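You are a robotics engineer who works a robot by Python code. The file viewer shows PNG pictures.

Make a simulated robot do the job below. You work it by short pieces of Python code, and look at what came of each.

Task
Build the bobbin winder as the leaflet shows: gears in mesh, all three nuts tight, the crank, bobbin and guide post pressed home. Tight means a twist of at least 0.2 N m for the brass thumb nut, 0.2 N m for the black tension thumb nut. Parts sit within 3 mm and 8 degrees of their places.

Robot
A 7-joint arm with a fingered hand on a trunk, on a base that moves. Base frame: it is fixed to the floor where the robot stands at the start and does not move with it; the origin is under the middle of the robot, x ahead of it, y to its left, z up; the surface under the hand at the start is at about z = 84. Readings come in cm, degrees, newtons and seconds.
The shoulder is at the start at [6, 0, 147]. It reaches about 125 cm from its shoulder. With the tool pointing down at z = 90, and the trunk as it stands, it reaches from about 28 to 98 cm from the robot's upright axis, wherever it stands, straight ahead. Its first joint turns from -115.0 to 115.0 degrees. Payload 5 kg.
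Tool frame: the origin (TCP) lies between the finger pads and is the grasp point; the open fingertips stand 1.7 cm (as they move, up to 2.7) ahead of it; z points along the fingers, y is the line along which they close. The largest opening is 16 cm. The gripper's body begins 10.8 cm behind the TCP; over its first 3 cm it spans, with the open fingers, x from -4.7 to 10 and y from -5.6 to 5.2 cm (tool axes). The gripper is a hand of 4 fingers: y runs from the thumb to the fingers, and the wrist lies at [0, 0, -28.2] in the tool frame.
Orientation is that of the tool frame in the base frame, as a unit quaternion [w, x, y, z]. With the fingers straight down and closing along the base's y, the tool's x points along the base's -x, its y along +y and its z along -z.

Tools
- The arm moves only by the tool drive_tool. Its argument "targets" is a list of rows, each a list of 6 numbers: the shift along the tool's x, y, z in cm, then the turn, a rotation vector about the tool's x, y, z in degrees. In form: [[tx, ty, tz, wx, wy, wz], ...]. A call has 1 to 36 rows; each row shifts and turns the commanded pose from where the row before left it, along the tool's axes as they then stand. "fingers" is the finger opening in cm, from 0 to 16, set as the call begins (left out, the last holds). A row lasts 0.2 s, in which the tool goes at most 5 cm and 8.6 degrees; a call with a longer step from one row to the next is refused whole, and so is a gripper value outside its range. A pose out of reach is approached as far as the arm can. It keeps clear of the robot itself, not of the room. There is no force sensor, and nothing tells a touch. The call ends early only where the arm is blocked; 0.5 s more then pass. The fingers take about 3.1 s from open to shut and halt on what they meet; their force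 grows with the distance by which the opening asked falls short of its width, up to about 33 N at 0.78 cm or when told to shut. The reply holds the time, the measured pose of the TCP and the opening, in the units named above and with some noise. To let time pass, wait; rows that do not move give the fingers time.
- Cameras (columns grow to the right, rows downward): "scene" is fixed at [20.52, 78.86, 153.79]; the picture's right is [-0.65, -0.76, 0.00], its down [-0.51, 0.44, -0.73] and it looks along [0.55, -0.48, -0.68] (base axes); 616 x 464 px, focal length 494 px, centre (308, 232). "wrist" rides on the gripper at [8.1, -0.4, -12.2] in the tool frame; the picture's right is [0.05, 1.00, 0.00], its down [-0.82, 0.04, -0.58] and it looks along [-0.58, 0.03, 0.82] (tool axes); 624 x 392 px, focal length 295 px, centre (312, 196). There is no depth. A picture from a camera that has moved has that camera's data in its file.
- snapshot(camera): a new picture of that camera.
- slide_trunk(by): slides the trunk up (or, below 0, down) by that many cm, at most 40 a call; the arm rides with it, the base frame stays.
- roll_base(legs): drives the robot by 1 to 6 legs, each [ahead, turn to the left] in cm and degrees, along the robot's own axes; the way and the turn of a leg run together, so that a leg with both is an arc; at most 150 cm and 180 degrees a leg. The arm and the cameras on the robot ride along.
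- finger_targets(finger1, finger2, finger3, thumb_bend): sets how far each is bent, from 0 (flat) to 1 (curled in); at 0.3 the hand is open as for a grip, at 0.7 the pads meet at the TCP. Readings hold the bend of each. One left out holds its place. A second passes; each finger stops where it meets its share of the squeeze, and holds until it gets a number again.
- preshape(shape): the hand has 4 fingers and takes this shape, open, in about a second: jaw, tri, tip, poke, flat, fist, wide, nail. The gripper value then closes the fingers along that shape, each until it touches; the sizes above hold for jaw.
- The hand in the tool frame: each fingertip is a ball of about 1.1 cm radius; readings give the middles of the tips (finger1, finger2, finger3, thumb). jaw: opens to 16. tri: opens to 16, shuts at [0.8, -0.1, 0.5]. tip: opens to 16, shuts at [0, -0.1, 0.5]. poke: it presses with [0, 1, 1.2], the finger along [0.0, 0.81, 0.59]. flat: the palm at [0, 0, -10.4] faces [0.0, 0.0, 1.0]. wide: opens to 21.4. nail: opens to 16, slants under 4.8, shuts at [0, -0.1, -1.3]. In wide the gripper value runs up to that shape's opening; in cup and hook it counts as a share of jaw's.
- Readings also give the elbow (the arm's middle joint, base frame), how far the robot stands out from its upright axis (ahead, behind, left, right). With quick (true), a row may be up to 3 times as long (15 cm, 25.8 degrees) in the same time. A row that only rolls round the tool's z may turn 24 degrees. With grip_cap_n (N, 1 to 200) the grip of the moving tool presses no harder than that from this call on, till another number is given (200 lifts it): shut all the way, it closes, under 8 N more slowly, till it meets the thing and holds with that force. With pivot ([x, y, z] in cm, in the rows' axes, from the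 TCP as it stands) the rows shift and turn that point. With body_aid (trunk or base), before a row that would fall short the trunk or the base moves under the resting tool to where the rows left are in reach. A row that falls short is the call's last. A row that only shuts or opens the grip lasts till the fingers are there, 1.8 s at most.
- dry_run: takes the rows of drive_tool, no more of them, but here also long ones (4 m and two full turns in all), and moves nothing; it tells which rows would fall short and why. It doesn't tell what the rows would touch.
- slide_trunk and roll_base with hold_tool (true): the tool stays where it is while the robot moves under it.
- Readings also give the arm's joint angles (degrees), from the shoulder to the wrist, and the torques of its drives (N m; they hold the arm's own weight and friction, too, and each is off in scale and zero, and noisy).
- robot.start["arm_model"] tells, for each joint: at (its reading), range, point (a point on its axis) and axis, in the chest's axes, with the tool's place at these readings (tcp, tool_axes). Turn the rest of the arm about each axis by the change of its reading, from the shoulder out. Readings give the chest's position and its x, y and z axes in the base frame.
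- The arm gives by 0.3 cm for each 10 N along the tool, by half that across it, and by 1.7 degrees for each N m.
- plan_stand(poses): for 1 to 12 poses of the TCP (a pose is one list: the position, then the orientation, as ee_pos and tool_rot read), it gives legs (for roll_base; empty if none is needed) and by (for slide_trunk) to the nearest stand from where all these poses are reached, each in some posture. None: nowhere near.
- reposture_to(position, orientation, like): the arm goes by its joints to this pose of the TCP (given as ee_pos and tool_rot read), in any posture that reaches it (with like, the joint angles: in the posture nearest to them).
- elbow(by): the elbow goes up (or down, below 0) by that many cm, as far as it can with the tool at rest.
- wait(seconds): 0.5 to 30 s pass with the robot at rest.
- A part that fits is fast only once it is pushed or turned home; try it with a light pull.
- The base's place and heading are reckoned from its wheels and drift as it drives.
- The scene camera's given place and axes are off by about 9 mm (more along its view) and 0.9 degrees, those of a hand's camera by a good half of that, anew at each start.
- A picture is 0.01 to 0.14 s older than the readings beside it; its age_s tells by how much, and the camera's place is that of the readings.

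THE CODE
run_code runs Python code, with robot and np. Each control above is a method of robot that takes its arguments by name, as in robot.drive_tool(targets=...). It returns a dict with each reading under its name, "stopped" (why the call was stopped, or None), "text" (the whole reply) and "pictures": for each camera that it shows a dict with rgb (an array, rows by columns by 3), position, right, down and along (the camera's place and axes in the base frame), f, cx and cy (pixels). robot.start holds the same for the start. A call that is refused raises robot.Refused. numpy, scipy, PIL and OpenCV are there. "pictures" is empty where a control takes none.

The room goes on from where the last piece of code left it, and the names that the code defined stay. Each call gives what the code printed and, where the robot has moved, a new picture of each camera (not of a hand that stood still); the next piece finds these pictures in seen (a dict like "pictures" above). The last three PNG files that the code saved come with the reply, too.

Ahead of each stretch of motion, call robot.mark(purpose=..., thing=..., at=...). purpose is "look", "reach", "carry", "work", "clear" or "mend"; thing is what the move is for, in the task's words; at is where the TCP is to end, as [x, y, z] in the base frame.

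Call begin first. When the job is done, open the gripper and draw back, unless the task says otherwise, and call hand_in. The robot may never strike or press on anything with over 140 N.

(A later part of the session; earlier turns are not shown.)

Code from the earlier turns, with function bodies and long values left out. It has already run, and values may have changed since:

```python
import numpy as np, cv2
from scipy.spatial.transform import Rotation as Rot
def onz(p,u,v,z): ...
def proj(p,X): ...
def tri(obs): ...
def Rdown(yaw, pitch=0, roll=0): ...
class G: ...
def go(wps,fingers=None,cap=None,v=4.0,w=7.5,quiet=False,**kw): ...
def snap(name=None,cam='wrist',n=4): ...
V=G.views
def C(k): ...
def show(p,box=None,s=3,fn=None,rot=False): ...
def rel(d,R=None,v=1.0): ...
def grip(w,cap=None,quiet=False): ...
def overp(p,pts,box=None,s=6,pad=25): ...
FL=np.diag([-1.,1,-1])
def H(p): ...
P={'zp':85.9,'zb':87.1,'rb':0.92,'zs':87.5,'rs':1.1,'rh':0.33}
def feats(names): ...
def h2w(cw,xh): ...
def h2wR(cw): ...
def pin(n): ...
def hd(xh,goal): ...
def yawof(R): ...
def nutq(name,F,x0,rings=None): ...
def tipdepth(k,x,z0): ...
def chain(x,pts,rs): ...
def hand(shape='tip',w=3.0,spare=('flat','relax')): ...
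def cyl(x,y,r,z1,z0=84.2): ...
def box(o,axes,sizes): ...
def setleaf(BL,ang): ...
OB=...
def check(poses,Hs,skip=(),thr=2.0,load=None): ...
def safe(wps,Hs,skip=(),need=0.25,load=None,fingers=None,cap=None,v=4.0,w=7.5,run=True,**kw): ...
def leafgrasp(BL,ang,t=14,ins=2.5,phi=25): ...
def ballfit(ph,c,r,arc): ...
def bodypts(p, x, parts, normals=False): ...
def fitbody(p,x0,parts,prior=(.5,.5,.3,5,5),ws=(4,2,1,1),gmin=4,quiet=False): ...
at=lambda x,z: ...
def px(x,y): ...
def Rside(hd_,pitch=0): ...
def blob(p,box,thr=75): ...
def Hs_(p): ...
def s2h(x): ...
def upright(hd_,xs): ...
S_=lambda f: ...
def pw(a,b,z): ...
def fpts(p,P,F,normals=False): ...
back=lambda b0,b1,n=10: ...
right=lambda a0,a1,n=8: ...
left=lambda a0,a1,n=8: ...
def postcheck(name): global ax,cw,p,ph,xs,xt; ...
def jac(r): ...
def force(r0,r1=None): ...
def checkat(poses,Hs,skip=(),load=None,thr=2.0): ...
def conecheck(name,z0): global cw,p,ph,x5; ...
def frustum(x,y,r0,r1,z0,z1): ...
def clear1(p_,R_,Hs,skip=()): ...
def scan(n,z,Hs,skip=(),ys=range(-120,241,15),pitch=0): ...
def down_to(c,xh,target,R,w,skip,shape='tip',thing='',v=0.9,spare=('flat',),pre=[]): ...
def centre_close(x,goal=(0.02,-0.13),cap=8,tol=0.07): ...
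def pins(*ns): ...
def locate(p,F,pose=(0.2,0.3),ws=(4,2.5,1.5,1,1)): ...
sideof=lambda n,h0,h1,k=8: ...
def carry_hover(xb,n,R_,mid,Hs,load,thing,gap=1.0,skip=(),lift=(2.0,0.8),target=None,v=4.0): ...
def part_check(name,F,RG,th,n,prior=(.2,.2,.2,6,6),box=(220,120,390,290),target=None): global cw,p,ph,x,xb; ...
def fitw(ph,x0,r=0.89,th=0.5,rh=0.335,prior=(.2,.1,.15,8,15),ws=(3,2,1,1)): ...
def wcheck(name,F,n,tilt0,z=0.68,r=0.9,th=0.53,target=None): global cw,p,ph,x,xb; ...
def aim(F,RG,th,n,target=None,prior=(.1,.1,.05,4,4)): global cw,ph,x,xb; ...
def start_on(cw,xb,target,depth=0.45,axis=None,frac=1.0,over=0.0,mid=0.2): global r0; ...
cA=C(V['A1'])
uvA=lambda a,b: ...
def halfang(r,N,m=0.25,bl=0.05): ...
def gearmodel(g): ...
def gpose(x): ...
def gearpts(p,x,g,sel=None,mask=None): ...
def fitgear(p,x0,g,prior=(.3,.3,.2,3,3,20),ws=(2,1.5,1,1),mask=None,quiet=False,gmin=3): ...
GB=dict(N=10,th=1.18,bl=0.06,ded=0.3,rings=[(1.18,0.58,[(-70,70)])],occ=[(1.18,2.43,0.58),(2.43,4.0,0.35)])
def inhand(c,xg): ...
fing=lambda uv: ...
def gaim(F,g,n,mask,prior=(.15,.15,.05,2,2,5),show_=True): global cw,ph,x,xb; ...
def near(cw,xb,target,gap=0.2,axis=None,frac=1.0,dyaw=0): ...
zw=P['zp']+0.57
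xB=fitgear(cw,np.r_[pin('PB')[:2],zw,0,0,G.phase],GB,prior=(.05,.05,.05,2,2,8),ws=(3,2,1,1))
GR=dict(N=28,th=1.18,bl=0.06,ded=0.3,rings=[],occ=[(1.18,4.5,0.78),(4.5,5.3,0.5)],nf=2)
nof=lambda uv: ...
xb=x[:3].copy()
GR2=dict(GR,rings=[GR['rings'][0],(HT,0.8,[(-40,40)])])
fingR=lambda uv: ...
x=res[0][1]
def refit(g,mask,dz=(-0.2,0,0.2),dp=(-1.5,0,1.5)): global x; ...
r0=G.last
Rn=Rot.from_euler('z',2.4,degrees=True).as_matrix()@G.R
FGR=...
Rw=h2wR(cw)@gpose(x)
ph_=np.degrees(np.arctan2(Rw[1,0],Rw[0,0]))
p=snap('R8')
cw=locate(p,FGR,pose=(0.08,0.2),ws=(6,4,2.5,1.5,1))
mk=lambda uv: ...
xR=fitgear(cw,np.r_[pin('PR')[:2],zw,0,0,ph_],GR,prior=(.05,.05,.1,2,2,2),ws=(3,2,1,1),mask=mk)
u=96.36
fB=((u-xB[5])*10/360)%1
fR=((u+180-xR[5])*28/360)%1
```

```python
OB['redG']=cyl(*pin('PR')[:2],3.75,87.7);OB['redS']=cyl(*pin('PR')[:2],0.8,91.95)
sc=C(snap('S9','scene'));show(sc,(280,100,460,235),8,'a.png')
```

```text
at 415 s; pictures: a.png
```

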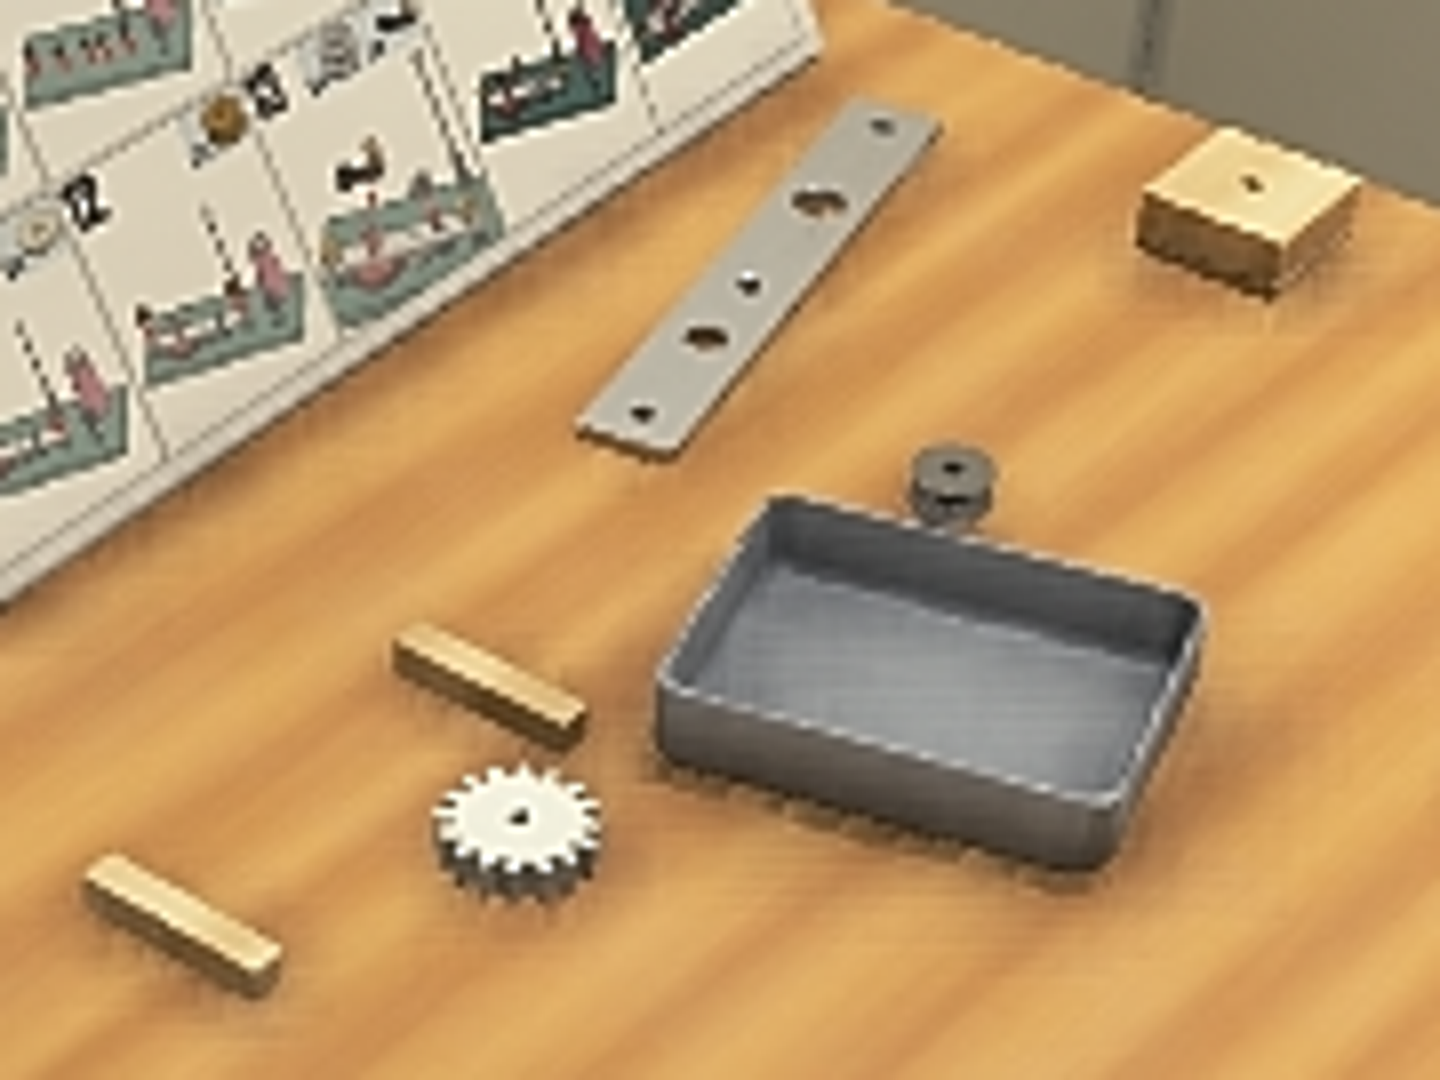

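```python
S=lambda a,b,z:onz(sc,280+a/8,100+b/8,z)
def obox(a,b,w,z1,pad=0.0):
    a=np.array(a[:2]);b=np.array(b[:2]);d=(b-a)/np.linalg.norm(b-a);n=np.array([d[1],-d[0]])
    return box(np.r_[a-pad*d-w/2*n,84.1],[np.r_[d,0],np.r_[n,0],[0,0,1]],[np.linalg.norm(b-a)+2*pad,w,z1-84.1])
print('block heights',[round(tri([(sc,280+u_/8,100+v_/8),(cA,a,b)])[0][2],2) for (u_,v_),(a,b) in [((268,962),(258,268))]])
b1=[S(405,635,85.2),S(577,715,85.2)];b2=[S(97,865,85.2),S(268,962,85.2)];print(b1,b2)
OB['blk1']=obox(*b1,1.3,85.3,0.2);OB['blk2']=obox(*b2,1.3,85.3,0.2)
tr=[S(650,685,87.3),S(1112,815,87.3),S(1218,598,87.3),S(772,490,87.3)];print(np.round(tr,1),S(658,750,84.2),S(1095,875,84.2))
OB['tray']=obox((tr[0]+tr[3])/2,(tr[1]+tr[2])/2,np.linalg.norm(tr[0]-tr[3])+0.2,87.35)
wg=S(519,816,85.35);print(wg);OB['white']=cyl(*wg[:2],2.25,85.35)
print([(y,'%.1f %s'%min(clear1(np.r_[wg[:2],z],Rdown(y),hand('nail',4.7),('white','table')) for z in(84.25,85.5,87))) for y in range(0,181,10)])
```

```text
block heights [np.float64(83.97)]
[array([85.22, 15.11, 85.2 ]), array([79.42, 14.16, 85.2 ])] [array([83.68, 27.87, 85.2 ]), array([77.8 , 27.14, 85.2 ])]
[[77.2 13.8 87.3]
 [65.4  9.  87.3]
 [69.2 -0.3 87.3]
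 [81.   4.8 87.3]] [77.66 12.71 84.2 ] [66.16  8.08 84.2 ]
[77.36 18.48 85.35]
[(0, '-1.9 tray/pinch'), (10, '-1.0 tray/pinch'), (20, '-0.7 blk1/pinch'), (30, '-0.8 nutB/spare'), (40, '-0.8 blk1/pinch'), (50, '-0.8 nutB/spare'), (60, '-0.4 blk1/pinch'), (70, '-0.0 blk1/pinch'), (80, '0.7 blk1/pinch'), (90, '1.7 blk1/pinch'), (100, '1.8 tray/spare'), (110, '0.3 tray/spare'), (120, '-1.5 tray/spare'), (130, '-2.7 tray/spare'), (140, '-2.9 tray/spare'), (150, '-2.9 tray/spare'), (160, '-2.9 tray/spare'), (170, '-2.9 tray/spare'), (180, '-2.9 tray/spare')]
at 415 s; pictures: none, as the robot has not moved
```

```python
GW=dict(N=16,th=1.18,bl=0.06,ded=0.3,rings=[(1.18,0.335,None)],nf=2)
c2=C(V['A2']);res=[]
for ph0 in np.arange(0,22.5,4.5):
    y=fitgear(c2,[wg[0],wg[1],84.17,0,0,ph0],GW,prior=(.3,.3,.01,.1,.1,4),ws=(3,2,1.5,1),quiet=True);res.append((G.gq,y))
res.sort(key=lambda t:t[0]);print([(round(a,2),b.round(2).tolist()) for a,b in res[:3]]);xW=res[0][1]
yw=(xW[5]+11.25-84)%22.5+84;print(yw);R_=Rdown(yw)
W=[rel([-0.1,0,2.6],v=1.3),rel([-6,-2,4],v=3),(np.array([80,24,92.]),R_),(np.r_[xW[:2],87.6]+[-0.1,0,0],R_,2)]
robot.mark(purpose='reach',thing='white idler gear',at=W[-1][0].round(1).tolist())
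safe(W,hand('nail',4.7),skip=('PR','redS'),fingers=4.7)
p=snap('I1');c=C(p);xg=fitgear(c,xW,GW,prior=(.3,.3,.05,.2,.2,3),ws=(4,3,2,1,1));overp(c,gearpts(c,xg,GW)[0],s=9,pad=35).save('a.png');print(G.last['fingertips'])
```

```text
[(np.float64(0.32), [77.32, 18.51, 84.17, -0.05, -0.06, 18.71]), (np.float64(0.32), [77.32, 18.51, 84.17, -0.05, -0.06, 18.74]), (np.float64(0.32), [77.32, 18.51, 84.17, -0.05, -0.06, -3.74])]
97.46316521634148
clear: table/spare 1.9@18 of 19
t 418.8 tcp [77.2  18.6  87.92] dev [-0.02  0.09  0.32] rot [-0.19  0.23 -0.1 ] ee-dev [0.04 0.07 0.28] grip 4.77 
gear [77.392, 18.584, 84.156] tilt [-0.1, -0.0] phase 18.6 med 0.17 n 116 sd [0.01, 0.02, 0.03, 0.18, 0.18, 0.11]
[[3.01, 12.5, -1.52], [-0.01, 3.36, -1.07], [-3.02, 12.55, -1.54], [-0.01, -3.54, -1.41]]
at 419 s; pictures: scene, wrist, a.png
```

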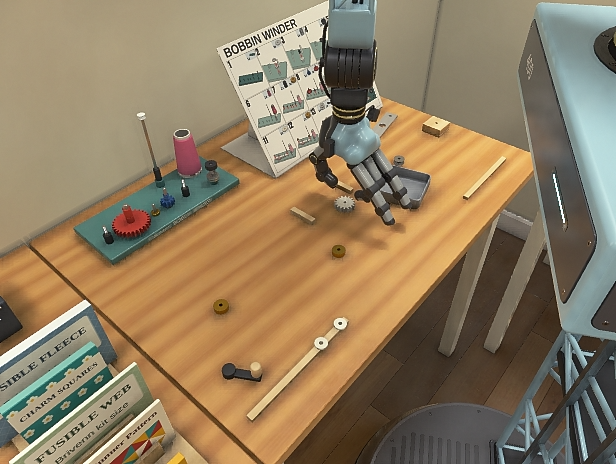

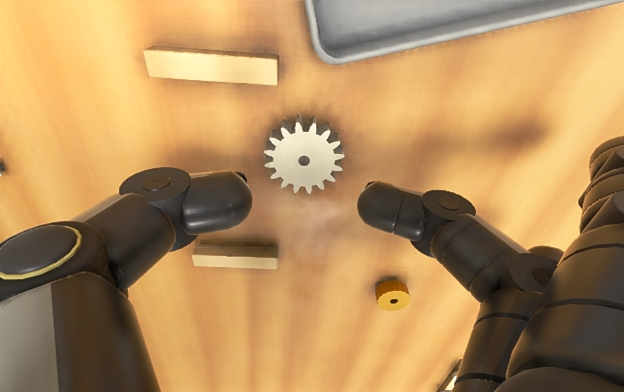

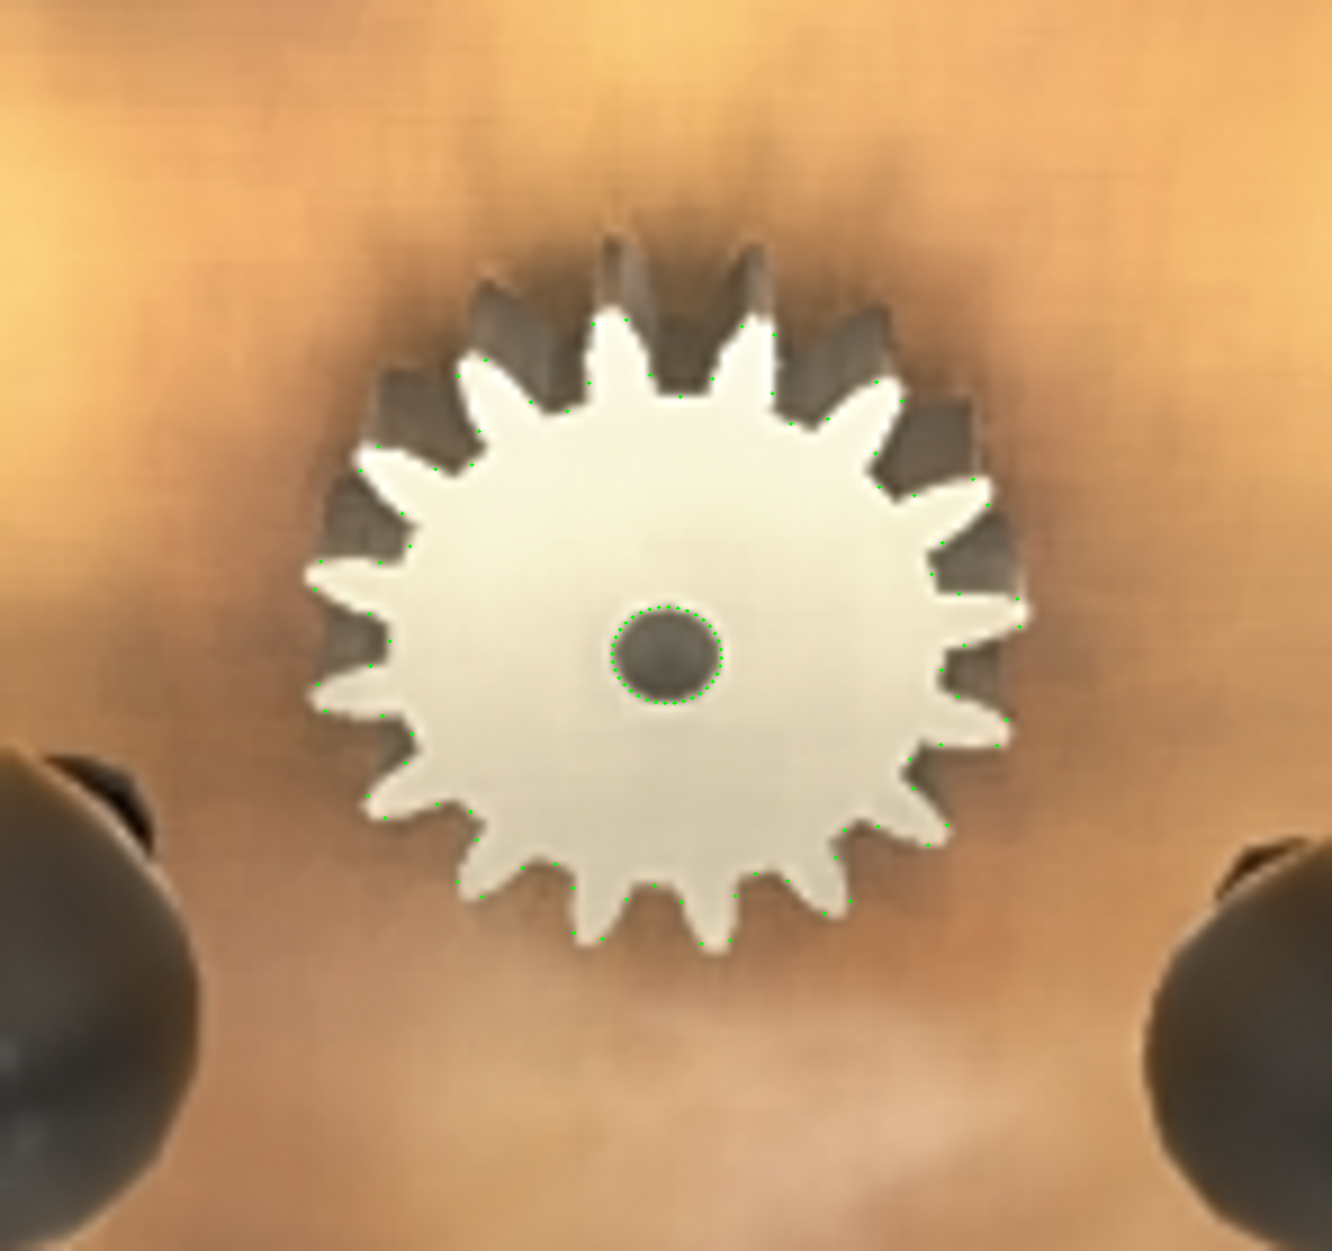

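```python
down_to(c,[0.0,0.0,-0.8],xg[:3],R_,4.8,('white',('table','pinch')),shape='nail',thing='white idler gear')
p=snap('I2');ph=H(p);mkW=lambda uv:(uv[:,1]<168)|(np.abs(uv[:,0]-305)<42)
x=fitgear(ph,inhand(C(p),xg),GW,prior=(.3,.3,.15,.7,.7,2),ws=(3,2,1,1),mask=mkW);overp(ph,gearpts(ph,x,GW,mask=mkW)[0],s=8,pad=35).save('a.png');print(G.last['fingertips'])
```

```text
clear: table/spare 0.8@5 of 6
t 420.4 tcp [77.24 18.69 84.8 ] dev [-0.17  0.19  0.16] rot [-0.18  0.24 -0.1 ] ee-dev [-0.15  0.11  0.17] grip 4.86 
gear [-0.009, -0.094, -0.709] tilt [-0.2, -0.1] phase -78.6 med 0.13 n 107 sd [0.03, 0.01, 0.03, 0.31, 0.28, 0.12]
[[3.01, 12.5, -1.52], [0.03, 3.48, -1.06], [-3.02, 12.55, -1.54], [-0.01, -3.54, -1.41]]
at 420 s; pictures: scene, wrist, a.png
```

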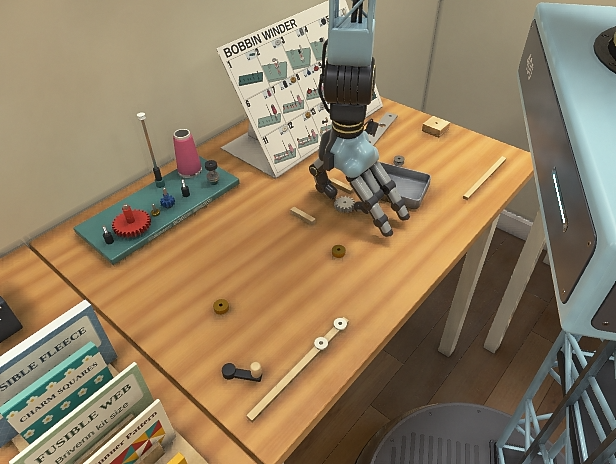

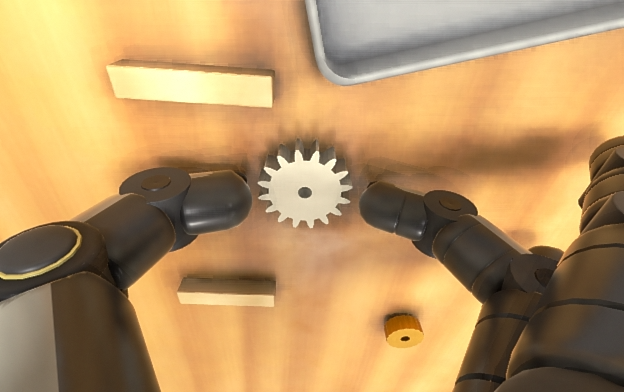

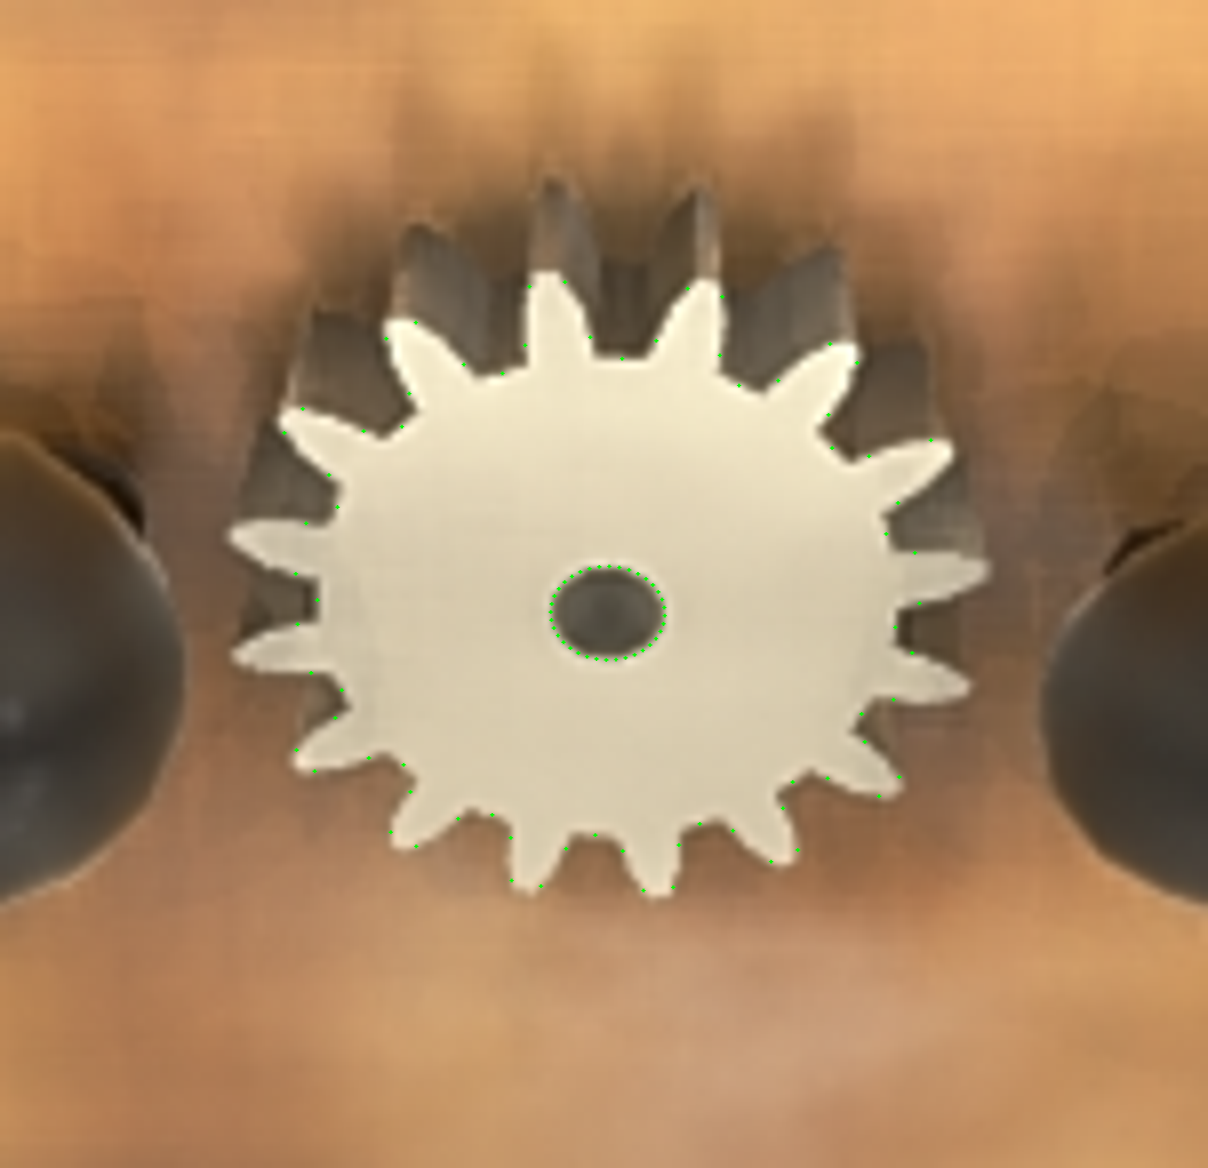

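```python
go([rel(hd(x,[-0.01,-0.05,-0.17]),v=0.19)],quiet=True);grip(0,6)
p=snap('I3');ph=H(p);mkW=lambda uv:(uv[:,1]<166)|(np.abs(uv[:,0]-304)<30)
x=fitgear(ph,np.r_[-0.01,-0.12,-0.17,0,0,x[5]],GW,prior=(.3,.3,.15,3,3,3),ws=(4,3,2,1,1),mask=mkW)
OB.pop('white');robot.mark(purpose='carry',thing='white idler gear',at=(pin('PW')+[0,0,0.6]).round(1).tolist())
go([rel([0,0,2.4],v=0.8)])
p=snap('I4');ph=H(p);refit(GW,mkW);x=fitgear(ph,x,GW,prior=(.3,.3,.15,3,3,3),mask=mkW);overp(ph,gearpts(ph,x,GW,mask=mkW)[0],s=8,pad=35).save('a.png')
```

```text
t 423.1 tcp [77.25 18.53 84.55] dev [-0.21  0.03  0.45] rot [-0.21  0.25 -0.02] ee-dev [-0.18  0.17  0.34] grip 3.54 
tips [0.01, 2.74, -1.2] [0.0, -3.14, -1.39]
gear [-0.012, -0.118, -0.377] tilt [-0.1, -0.2] phase -78.9 med 0.16 n 79 sd [0.04, 0.01, 0.05, 0.6, 0.39, 0.14]
t 424.6 tcp [77.29 18.52 86.8 ] dev [-0.16  0.01  0.3 ] rot [-0.28  0.37 -0.04] ee-dev [-0.18  0.19  0.27] grip 3.5 
gear [0.033, -0.119, -0.455] tilt [0.1, -0.3] phase -78.9 med 0.17 n 79 sd [0.04, 0.01, 0.05, 0.62, 0.4, 0.14]
at 425 s; pictures: scene, wrist, a.png
```

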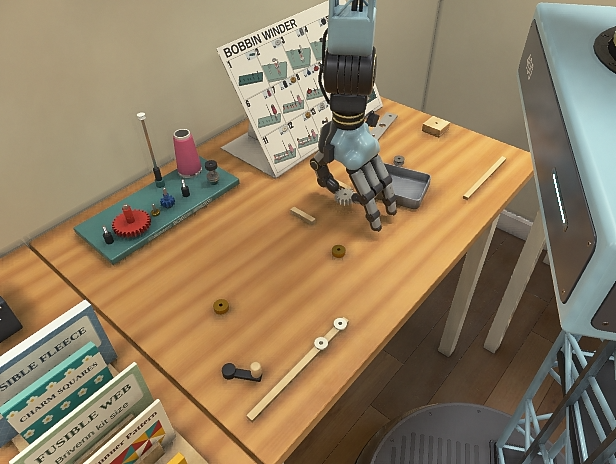

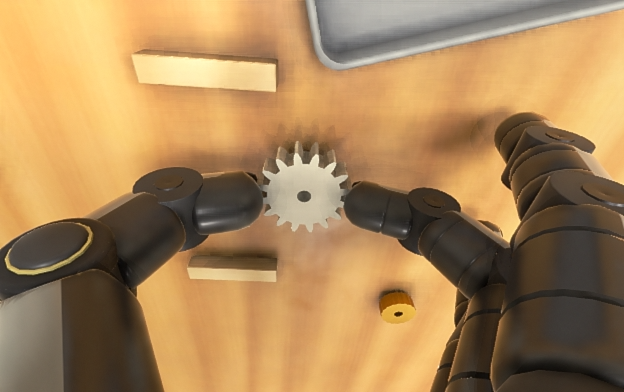

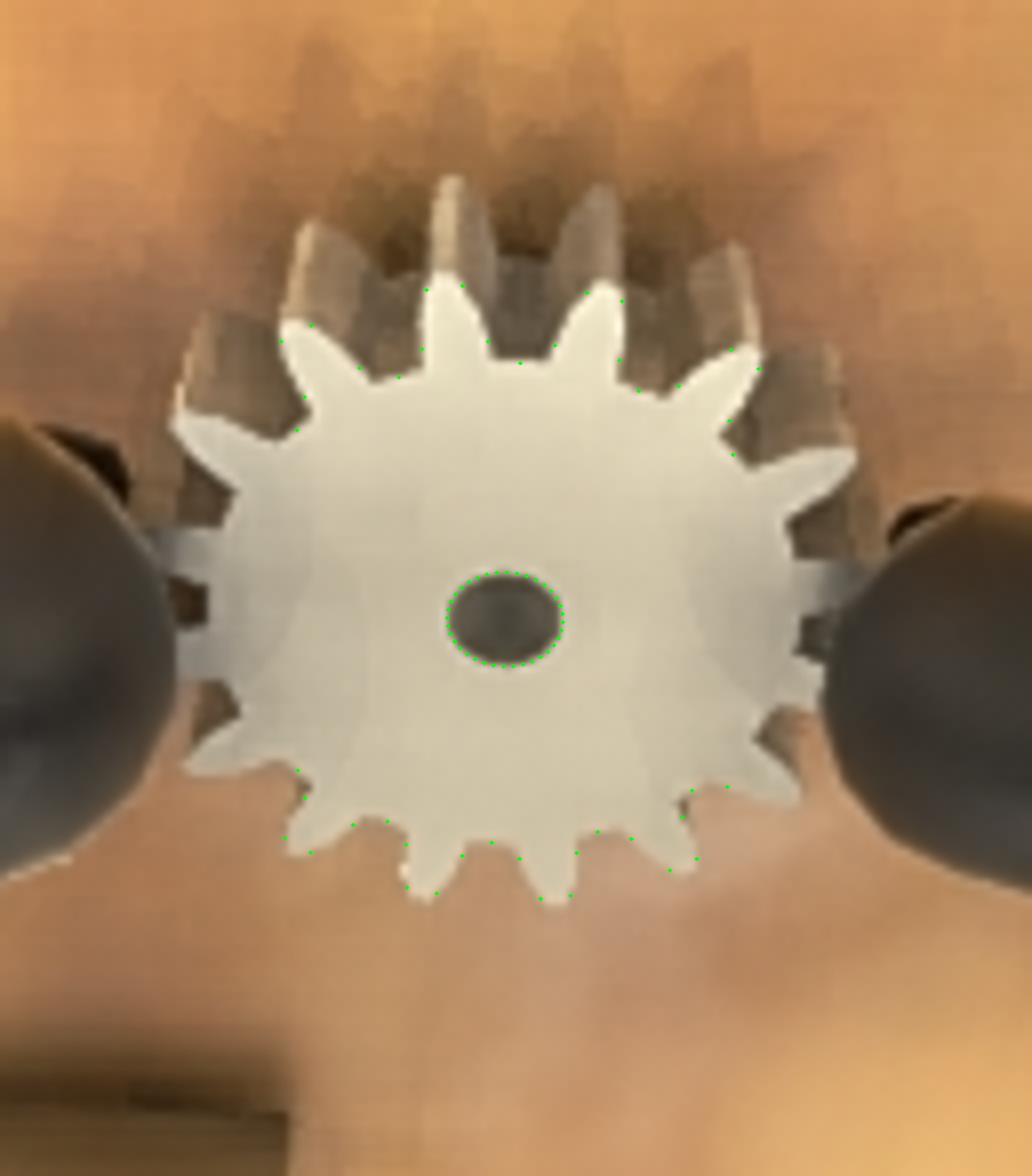

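```python
xb=np.array([0.0,-0.12,-0.41]);R_=Rdown(89.5);G.pdev=np.array([-0.18,-0.04,0.12])
h=pin('PW')+[0,-0.1,0.55]-R_@FL@xb-G.pdev
LW=[(1.7*np.cos(t),-0.12+1.7*np.sin(t),-0.15,0.55) for t in np.arange(16)*np.pi/8]
OB['blueS']=cyl(*pin('PB')[:2],0.36,90.55);OB['blueH']=cyl(*pin('PB')[:2],0.58,88.95)
W=[rel([1,3,4],v=2.5),(np.array([88,42,93.5]),R_),(h+[-5,0,2.5],R_,3),(h+[-0.3,0,1.0],R_,2),(h,R_,1)]
safe(W,hand('nail',3.6),skip=['table'],load=LW)
p=snap('I5');show(p,None,2,'b.png')
```

```text
clear: blueH/load 0.5@17, blueS/load 0.6@17, PW/load 1.0@17, blueG/load 1.1@17, redG/load 1.1@17, PB/load 1.3@17 of 18
t 428.7 tcp [100.81  50.01  89.19] dev [-0.3  -0.07 -0.04] rot [-0.05 -0.07  0.2 ] ee-dev [-0.31  0.02  0.05] grip 3.43
at 429 s; pictures: scene, wrist, b.png
```

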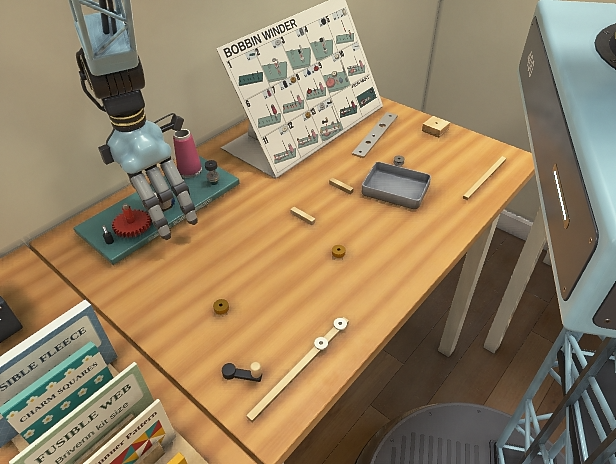

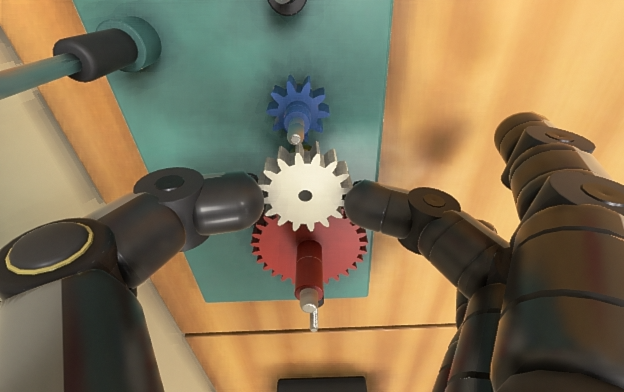

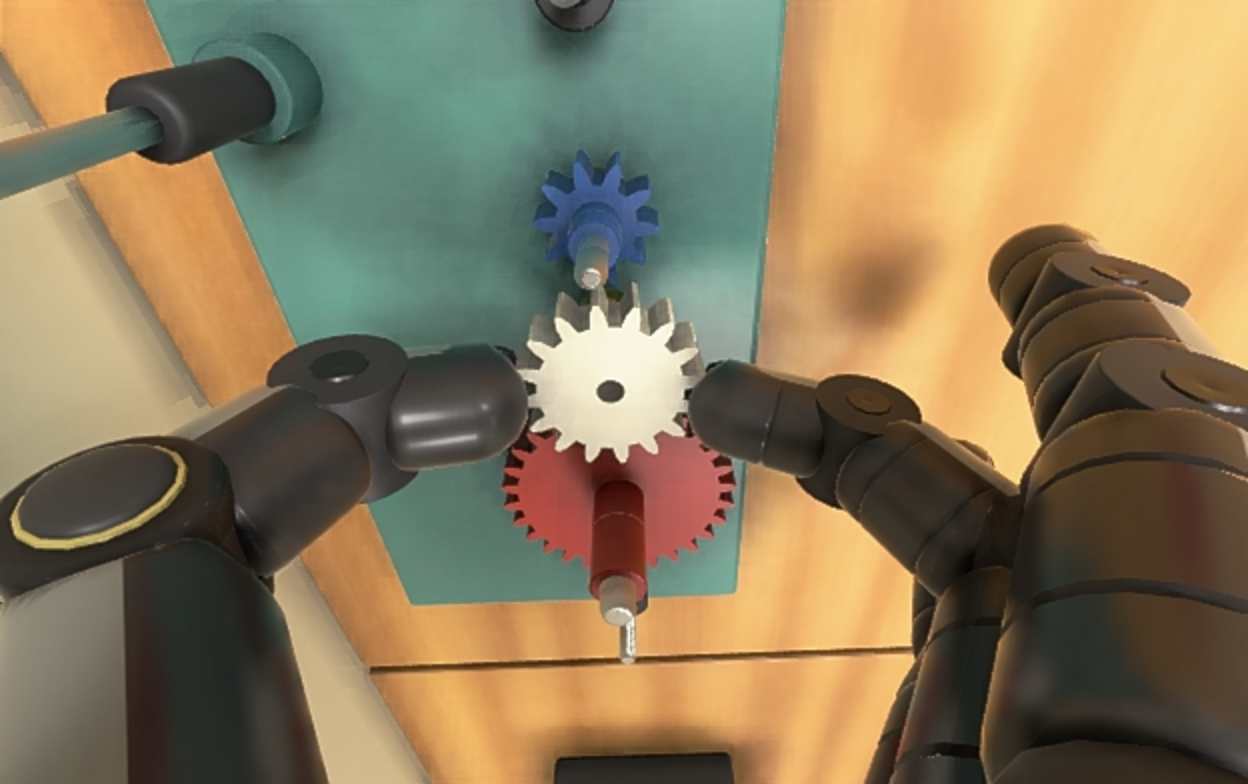

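```python
FGW=feats(['SL.tip'])+[sideof('SL',3.3,4.0,3),back(4.5,9,6),back(16,20.5,6),left(-4,-1.5,6),left(2,9,8),('ring',('SKx','SKy'),'zp','rs',[(-70,70)],36),('ring',('SRx','SRy'),'zsp','rsp',[(130,230)],36),('ring',('PBx','PBy'),'zBt','rBt',None,24)]
P['zsp']=P['zp']+2.0;P['zBt']=zw+GB['rings'][1][0];P['rBt']=GB['rings'][1][1]
x=np.r_[xb,0,0,-78.9]
def phases():
    global xB,xR,fB,fR,fW
    xB=fitgear(cw,np.r_[pin('PB')[:2],zw,0,0,xB[5]],GB,prior=(.05,.05,.05,1.5,1.5,5),ws=(2,1.5,1,1),mask=lambda uv:uv[:,1]<proj(cw,np.r_[pin('PB')[:2],zw+1.18])[1]+16)
    xR=fitgear(cw,np.r_[pin('PR')[:2],zw,0,0,xR[5]],dict(GR,rings=GR['rings'][:1]),prior=(.05,.05,.05,1,1,2),ws=(2,1.5,1,1),mask=lambda uv:uv[:,1]>236)
    fB=((u-xB[5])*10/360)%1;fR=((u+180-xR[5])*28/360)%1;fW=((u-G.phase)*16/360)%1
    w=lambda a:(a+.5)%1-.5;print('misfit in pitches: blue %.3f red %.3f'%(w(fB+fW-.5),w(fR+fW-.5)),'idler turn wanted %.1f'%((w(fB+fW-.5)+w(fR+fW-.5))/2*22.5))
gaim(FGW,GW,'PW',mkW,prior=(.15,.15,.04,2,2,3));phases()
```

```text
view [0.049, -0.071, -0.005, 0.071, 0.142, -0.151] sd [0.02, 0.01, 0.02, 0.04, 0.06, 0.03]
gear [-0.028, -0.099, -0.438] tilt [-1.5, 0.1] phase -78.9 med 0.20 n 81 sd [0.03, 0.01, 0.03, 0.55, 0.32, 0.14]
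gap 0.37 miss at meeting [-0.1   0.02] pdev [-0.26 -0.13 -0.04]
foot [-0.1  -0.21  0.37] axis [-0.025, 0.002, 1.0] phase 10.6
gear [101.411, 46.864, 86.469] tilt [-0.4, 0.1] phase 36.8 med 0.29 n 64 sd [0.02, 0.03, 0.04, 0.96, 0.91, 0.31]
gear [100.449, 55.669, 86.513] tilt [-0.1, 0.0] phase 10.1 med 0.12 n 85 sd [0.01, 0.03, 0.03, 0.23, 0.25, 0.23]
misfit in pitches: blue -0.035 red 0.016 idler turn wanted -0.2
at 429 s; pictures: a.png
```

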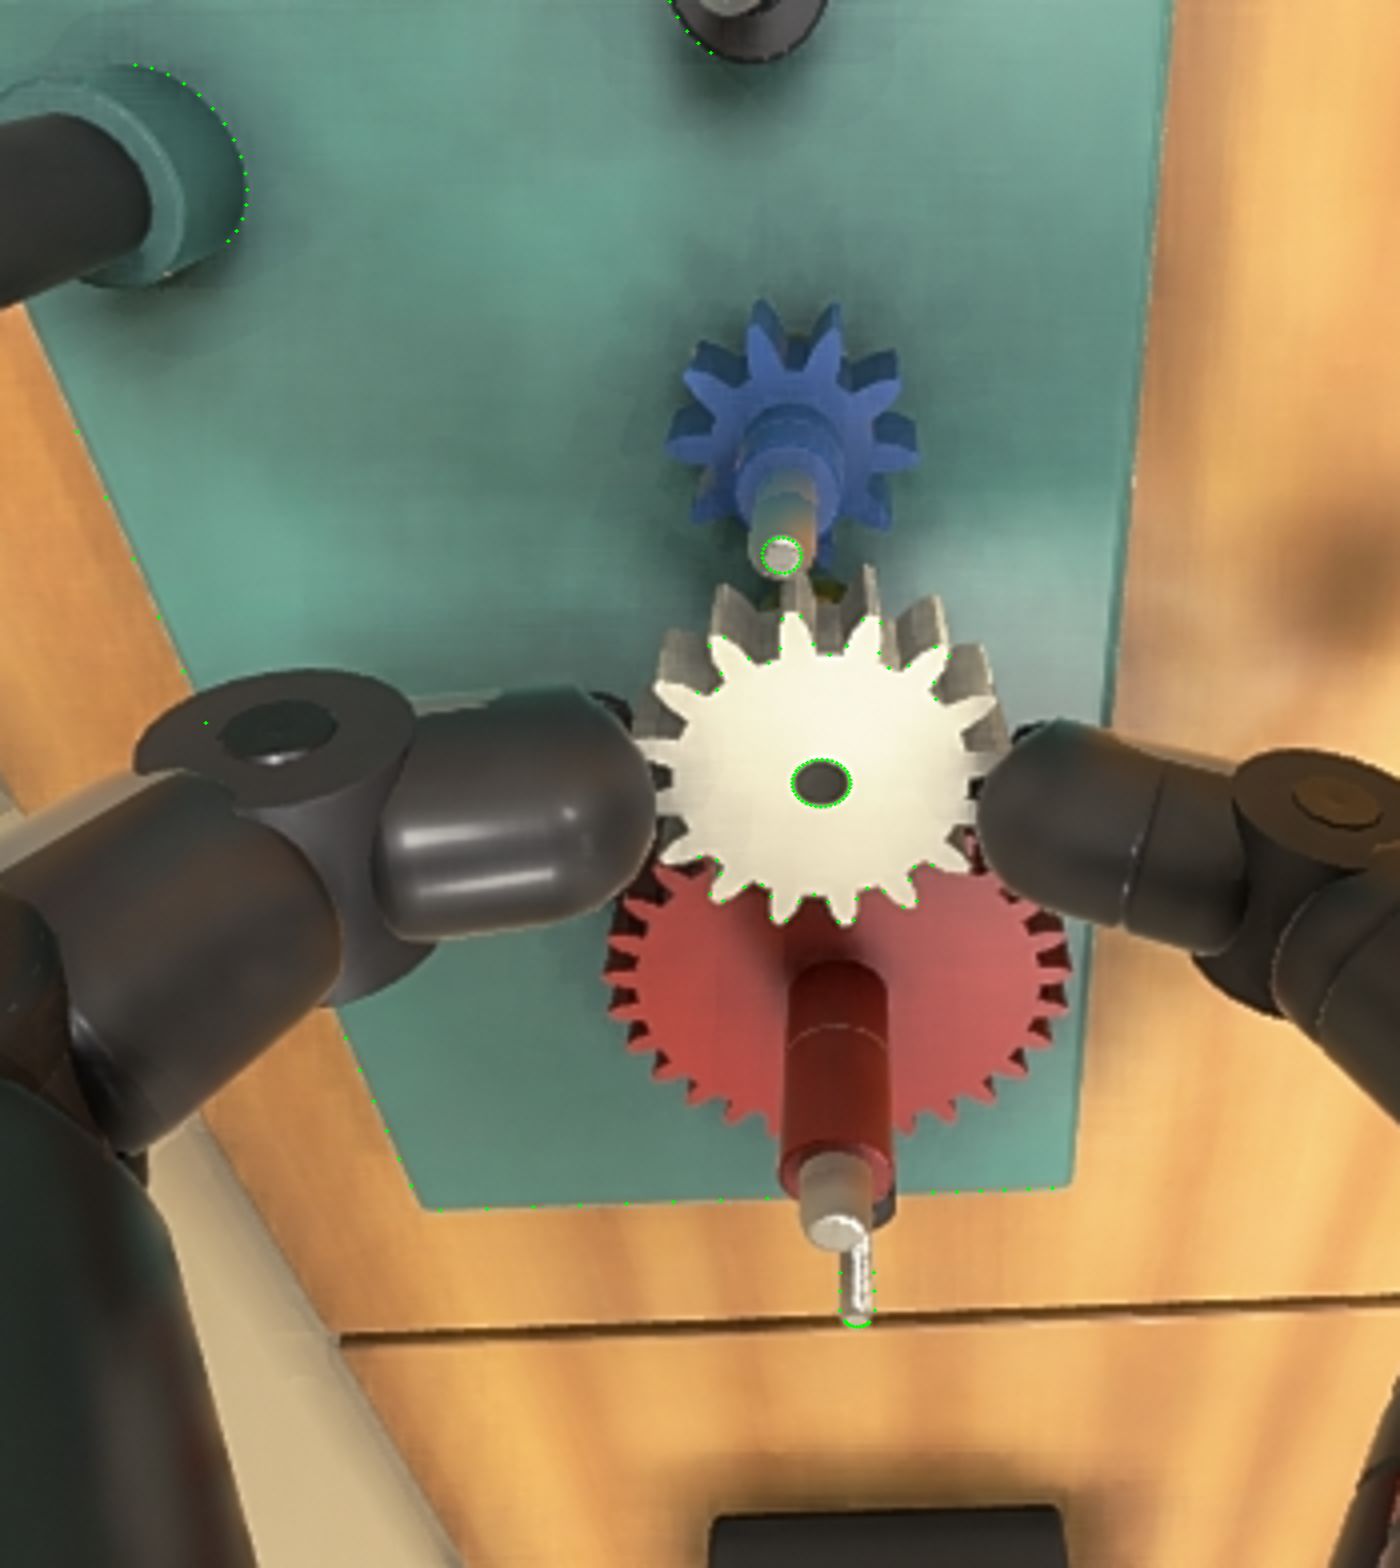

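```python
r0=G.last
go([rel([0.08,0.17,-0.2],v=0.12),rel([0.08,0.17,-0.85],v=0.18)]);print(force(r0))
p=snap('I6');ph=H(p);refit(GW,mkW);gaim(FGW,GW,'PW',mkW,prior=(.15,.15,.04,2,2,3));phases()
```

```text
t 430.5 tcp [101.05  50.37  88.39] dev [-0.14  0.12  0.01] rot [ 0.03 -0.08  0.14] ee-dev [-0.2   0.06  0.04] grip 3.43 
[-0.1 -0.1  2.1]
view [-0.045, -0.158, 0.026, -0.003, 0.038, -0.068] sd [0.01, 0.01, 0.02, 0.04, 0.06, 0.03]
gear [0.035, -0.085, -0.524] tilt [-1.5, -0.2] phase -78.9 med 0.24 n 80 sd [0.03, 0.01, 0.03, 0.6, 0.34, 0.14]
gap -0.50 miss at meeting [ 0.05 -0.22] pdev [-0.18 -0.04  0.03]
foot [ 0.05  0.1  -0.5 ] axis [-0.027, -0.003, 1.0] phase 10.7
gear [101.408, 46.865, 86.468] tilt [-0.2, 0.3] phase 36.7 med 0.29 n 64 sd [0.02, 0.03, 0.04, 0.92, 0.89, 0.3]
gear [100.451, 55.677, 86.495] tilt [0.1, -0.0] phase 10.2 med 0.13 n 94 sd [0.01, 0.03, 0.02, 0.2, 0.23, 0.21]
misfit in pitches: blue -0.034 red 0.013 idler turn wanted -0.2
at 431 s; pictures: scene, wrist, a.png
```

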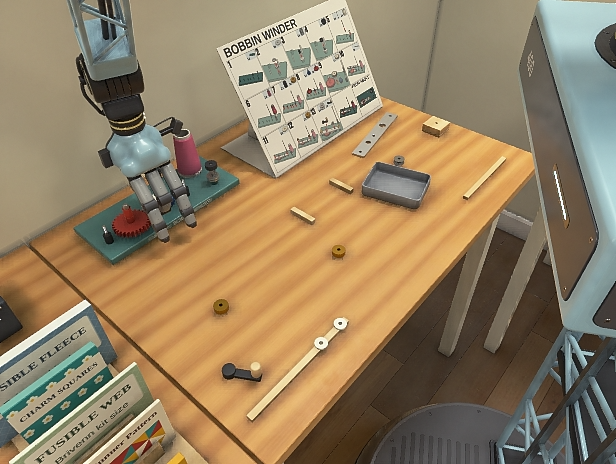

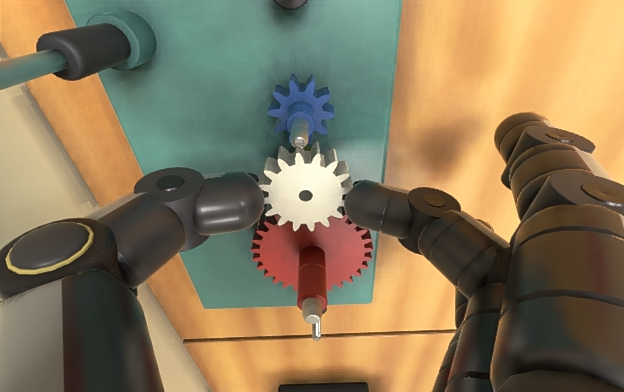

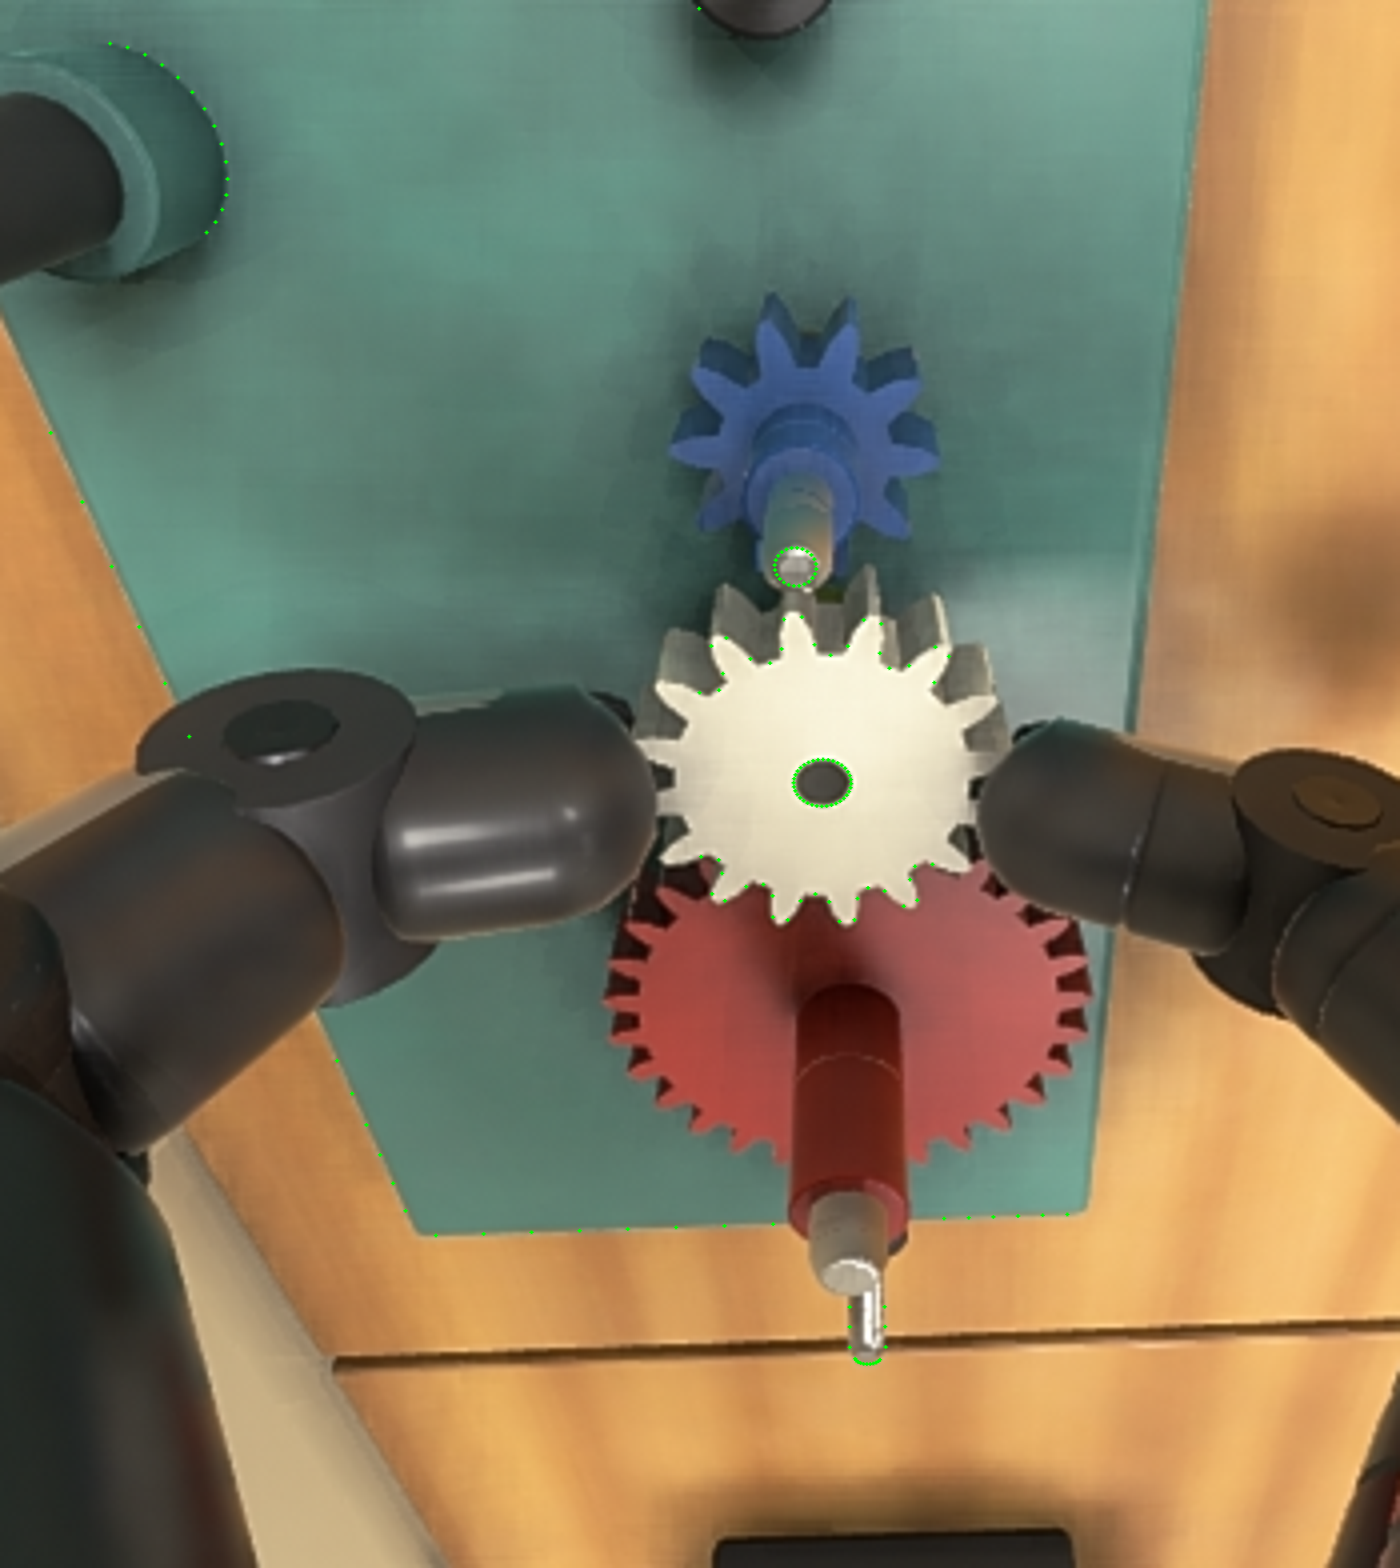

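```python
go([rel([-0.04,-0.05,-0.7],v=0.2)]);F=force(r0);print(F)
if F[2]>-3.5:
    go([rel([0,0,-0.8],v=0.27)]);print(force(r0))
p=snap('I7');ph=H(p);refit(GW,mkW);gaim(FGW,GW,'PW',mkW,prior=(.15,.15,.04,2,2,3));phases();print('foot above plate',h2w(cw,xb)[2]-P['zp'])
```

```text
t 431.9 tcp [100.94  50.14  87.67] dev [-0.2  -0.06 -0.02] rot [-0.16 -0.02  0.15] ee-dev [-0.17  0.13  0.03] grip 3.42 
[ 0.1 -0.1  0.5]
t 433.1 tcp [100.95  50.24  87.03] dev [-0.19  0.04  0.14] rot [-0.01 -0.04  0.14] ee-dev [-0.07  0.13  0.  ] grip 3.42 
[ 0.  -0.3 -0.1]
view [0.032, -0.106, -0.185, 0.31, -0.076, 0.04] sd [0.01, 0.01, 0.01, 0.04, 0.05, 0.03]
gear [-0.027, -0.094, -0.439] tilt [-1.2, 0.0] phase -78.9 med 0.11 n 81 sd [0.03, 0.01, 0.03, 0.55, 0.32, 0.14]
gap -1.95 miss at meeting [ 0.06 -1.22] pdev [-0.15 -0.    0.  ]
foot [ 0.04  0.03 -1.95] axis [-0.022, -0.004, 1.0] phase 10.8
gear [101.43, 46.836, 86.455] tilt [-0.0, 0.3] phase 36.9 med 0.27 n 64 sd [0.02, 0.03, 0.04, 0.87, 0.78, 0.28]
gear [100.463, 55.648, 86.478] tilt [0.4, -0.2] phase 10.3 med 0.14 n 119 sd [0.0, 0.02, 0.02, 0.13, 0.15, 0.13]
misfit in pitches: blue -0.044 red -0.001 idler turn wanted -0.5
foot above plate 0.5354178526179538
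at 433 s; pictures: scene, wrist, a.png
```

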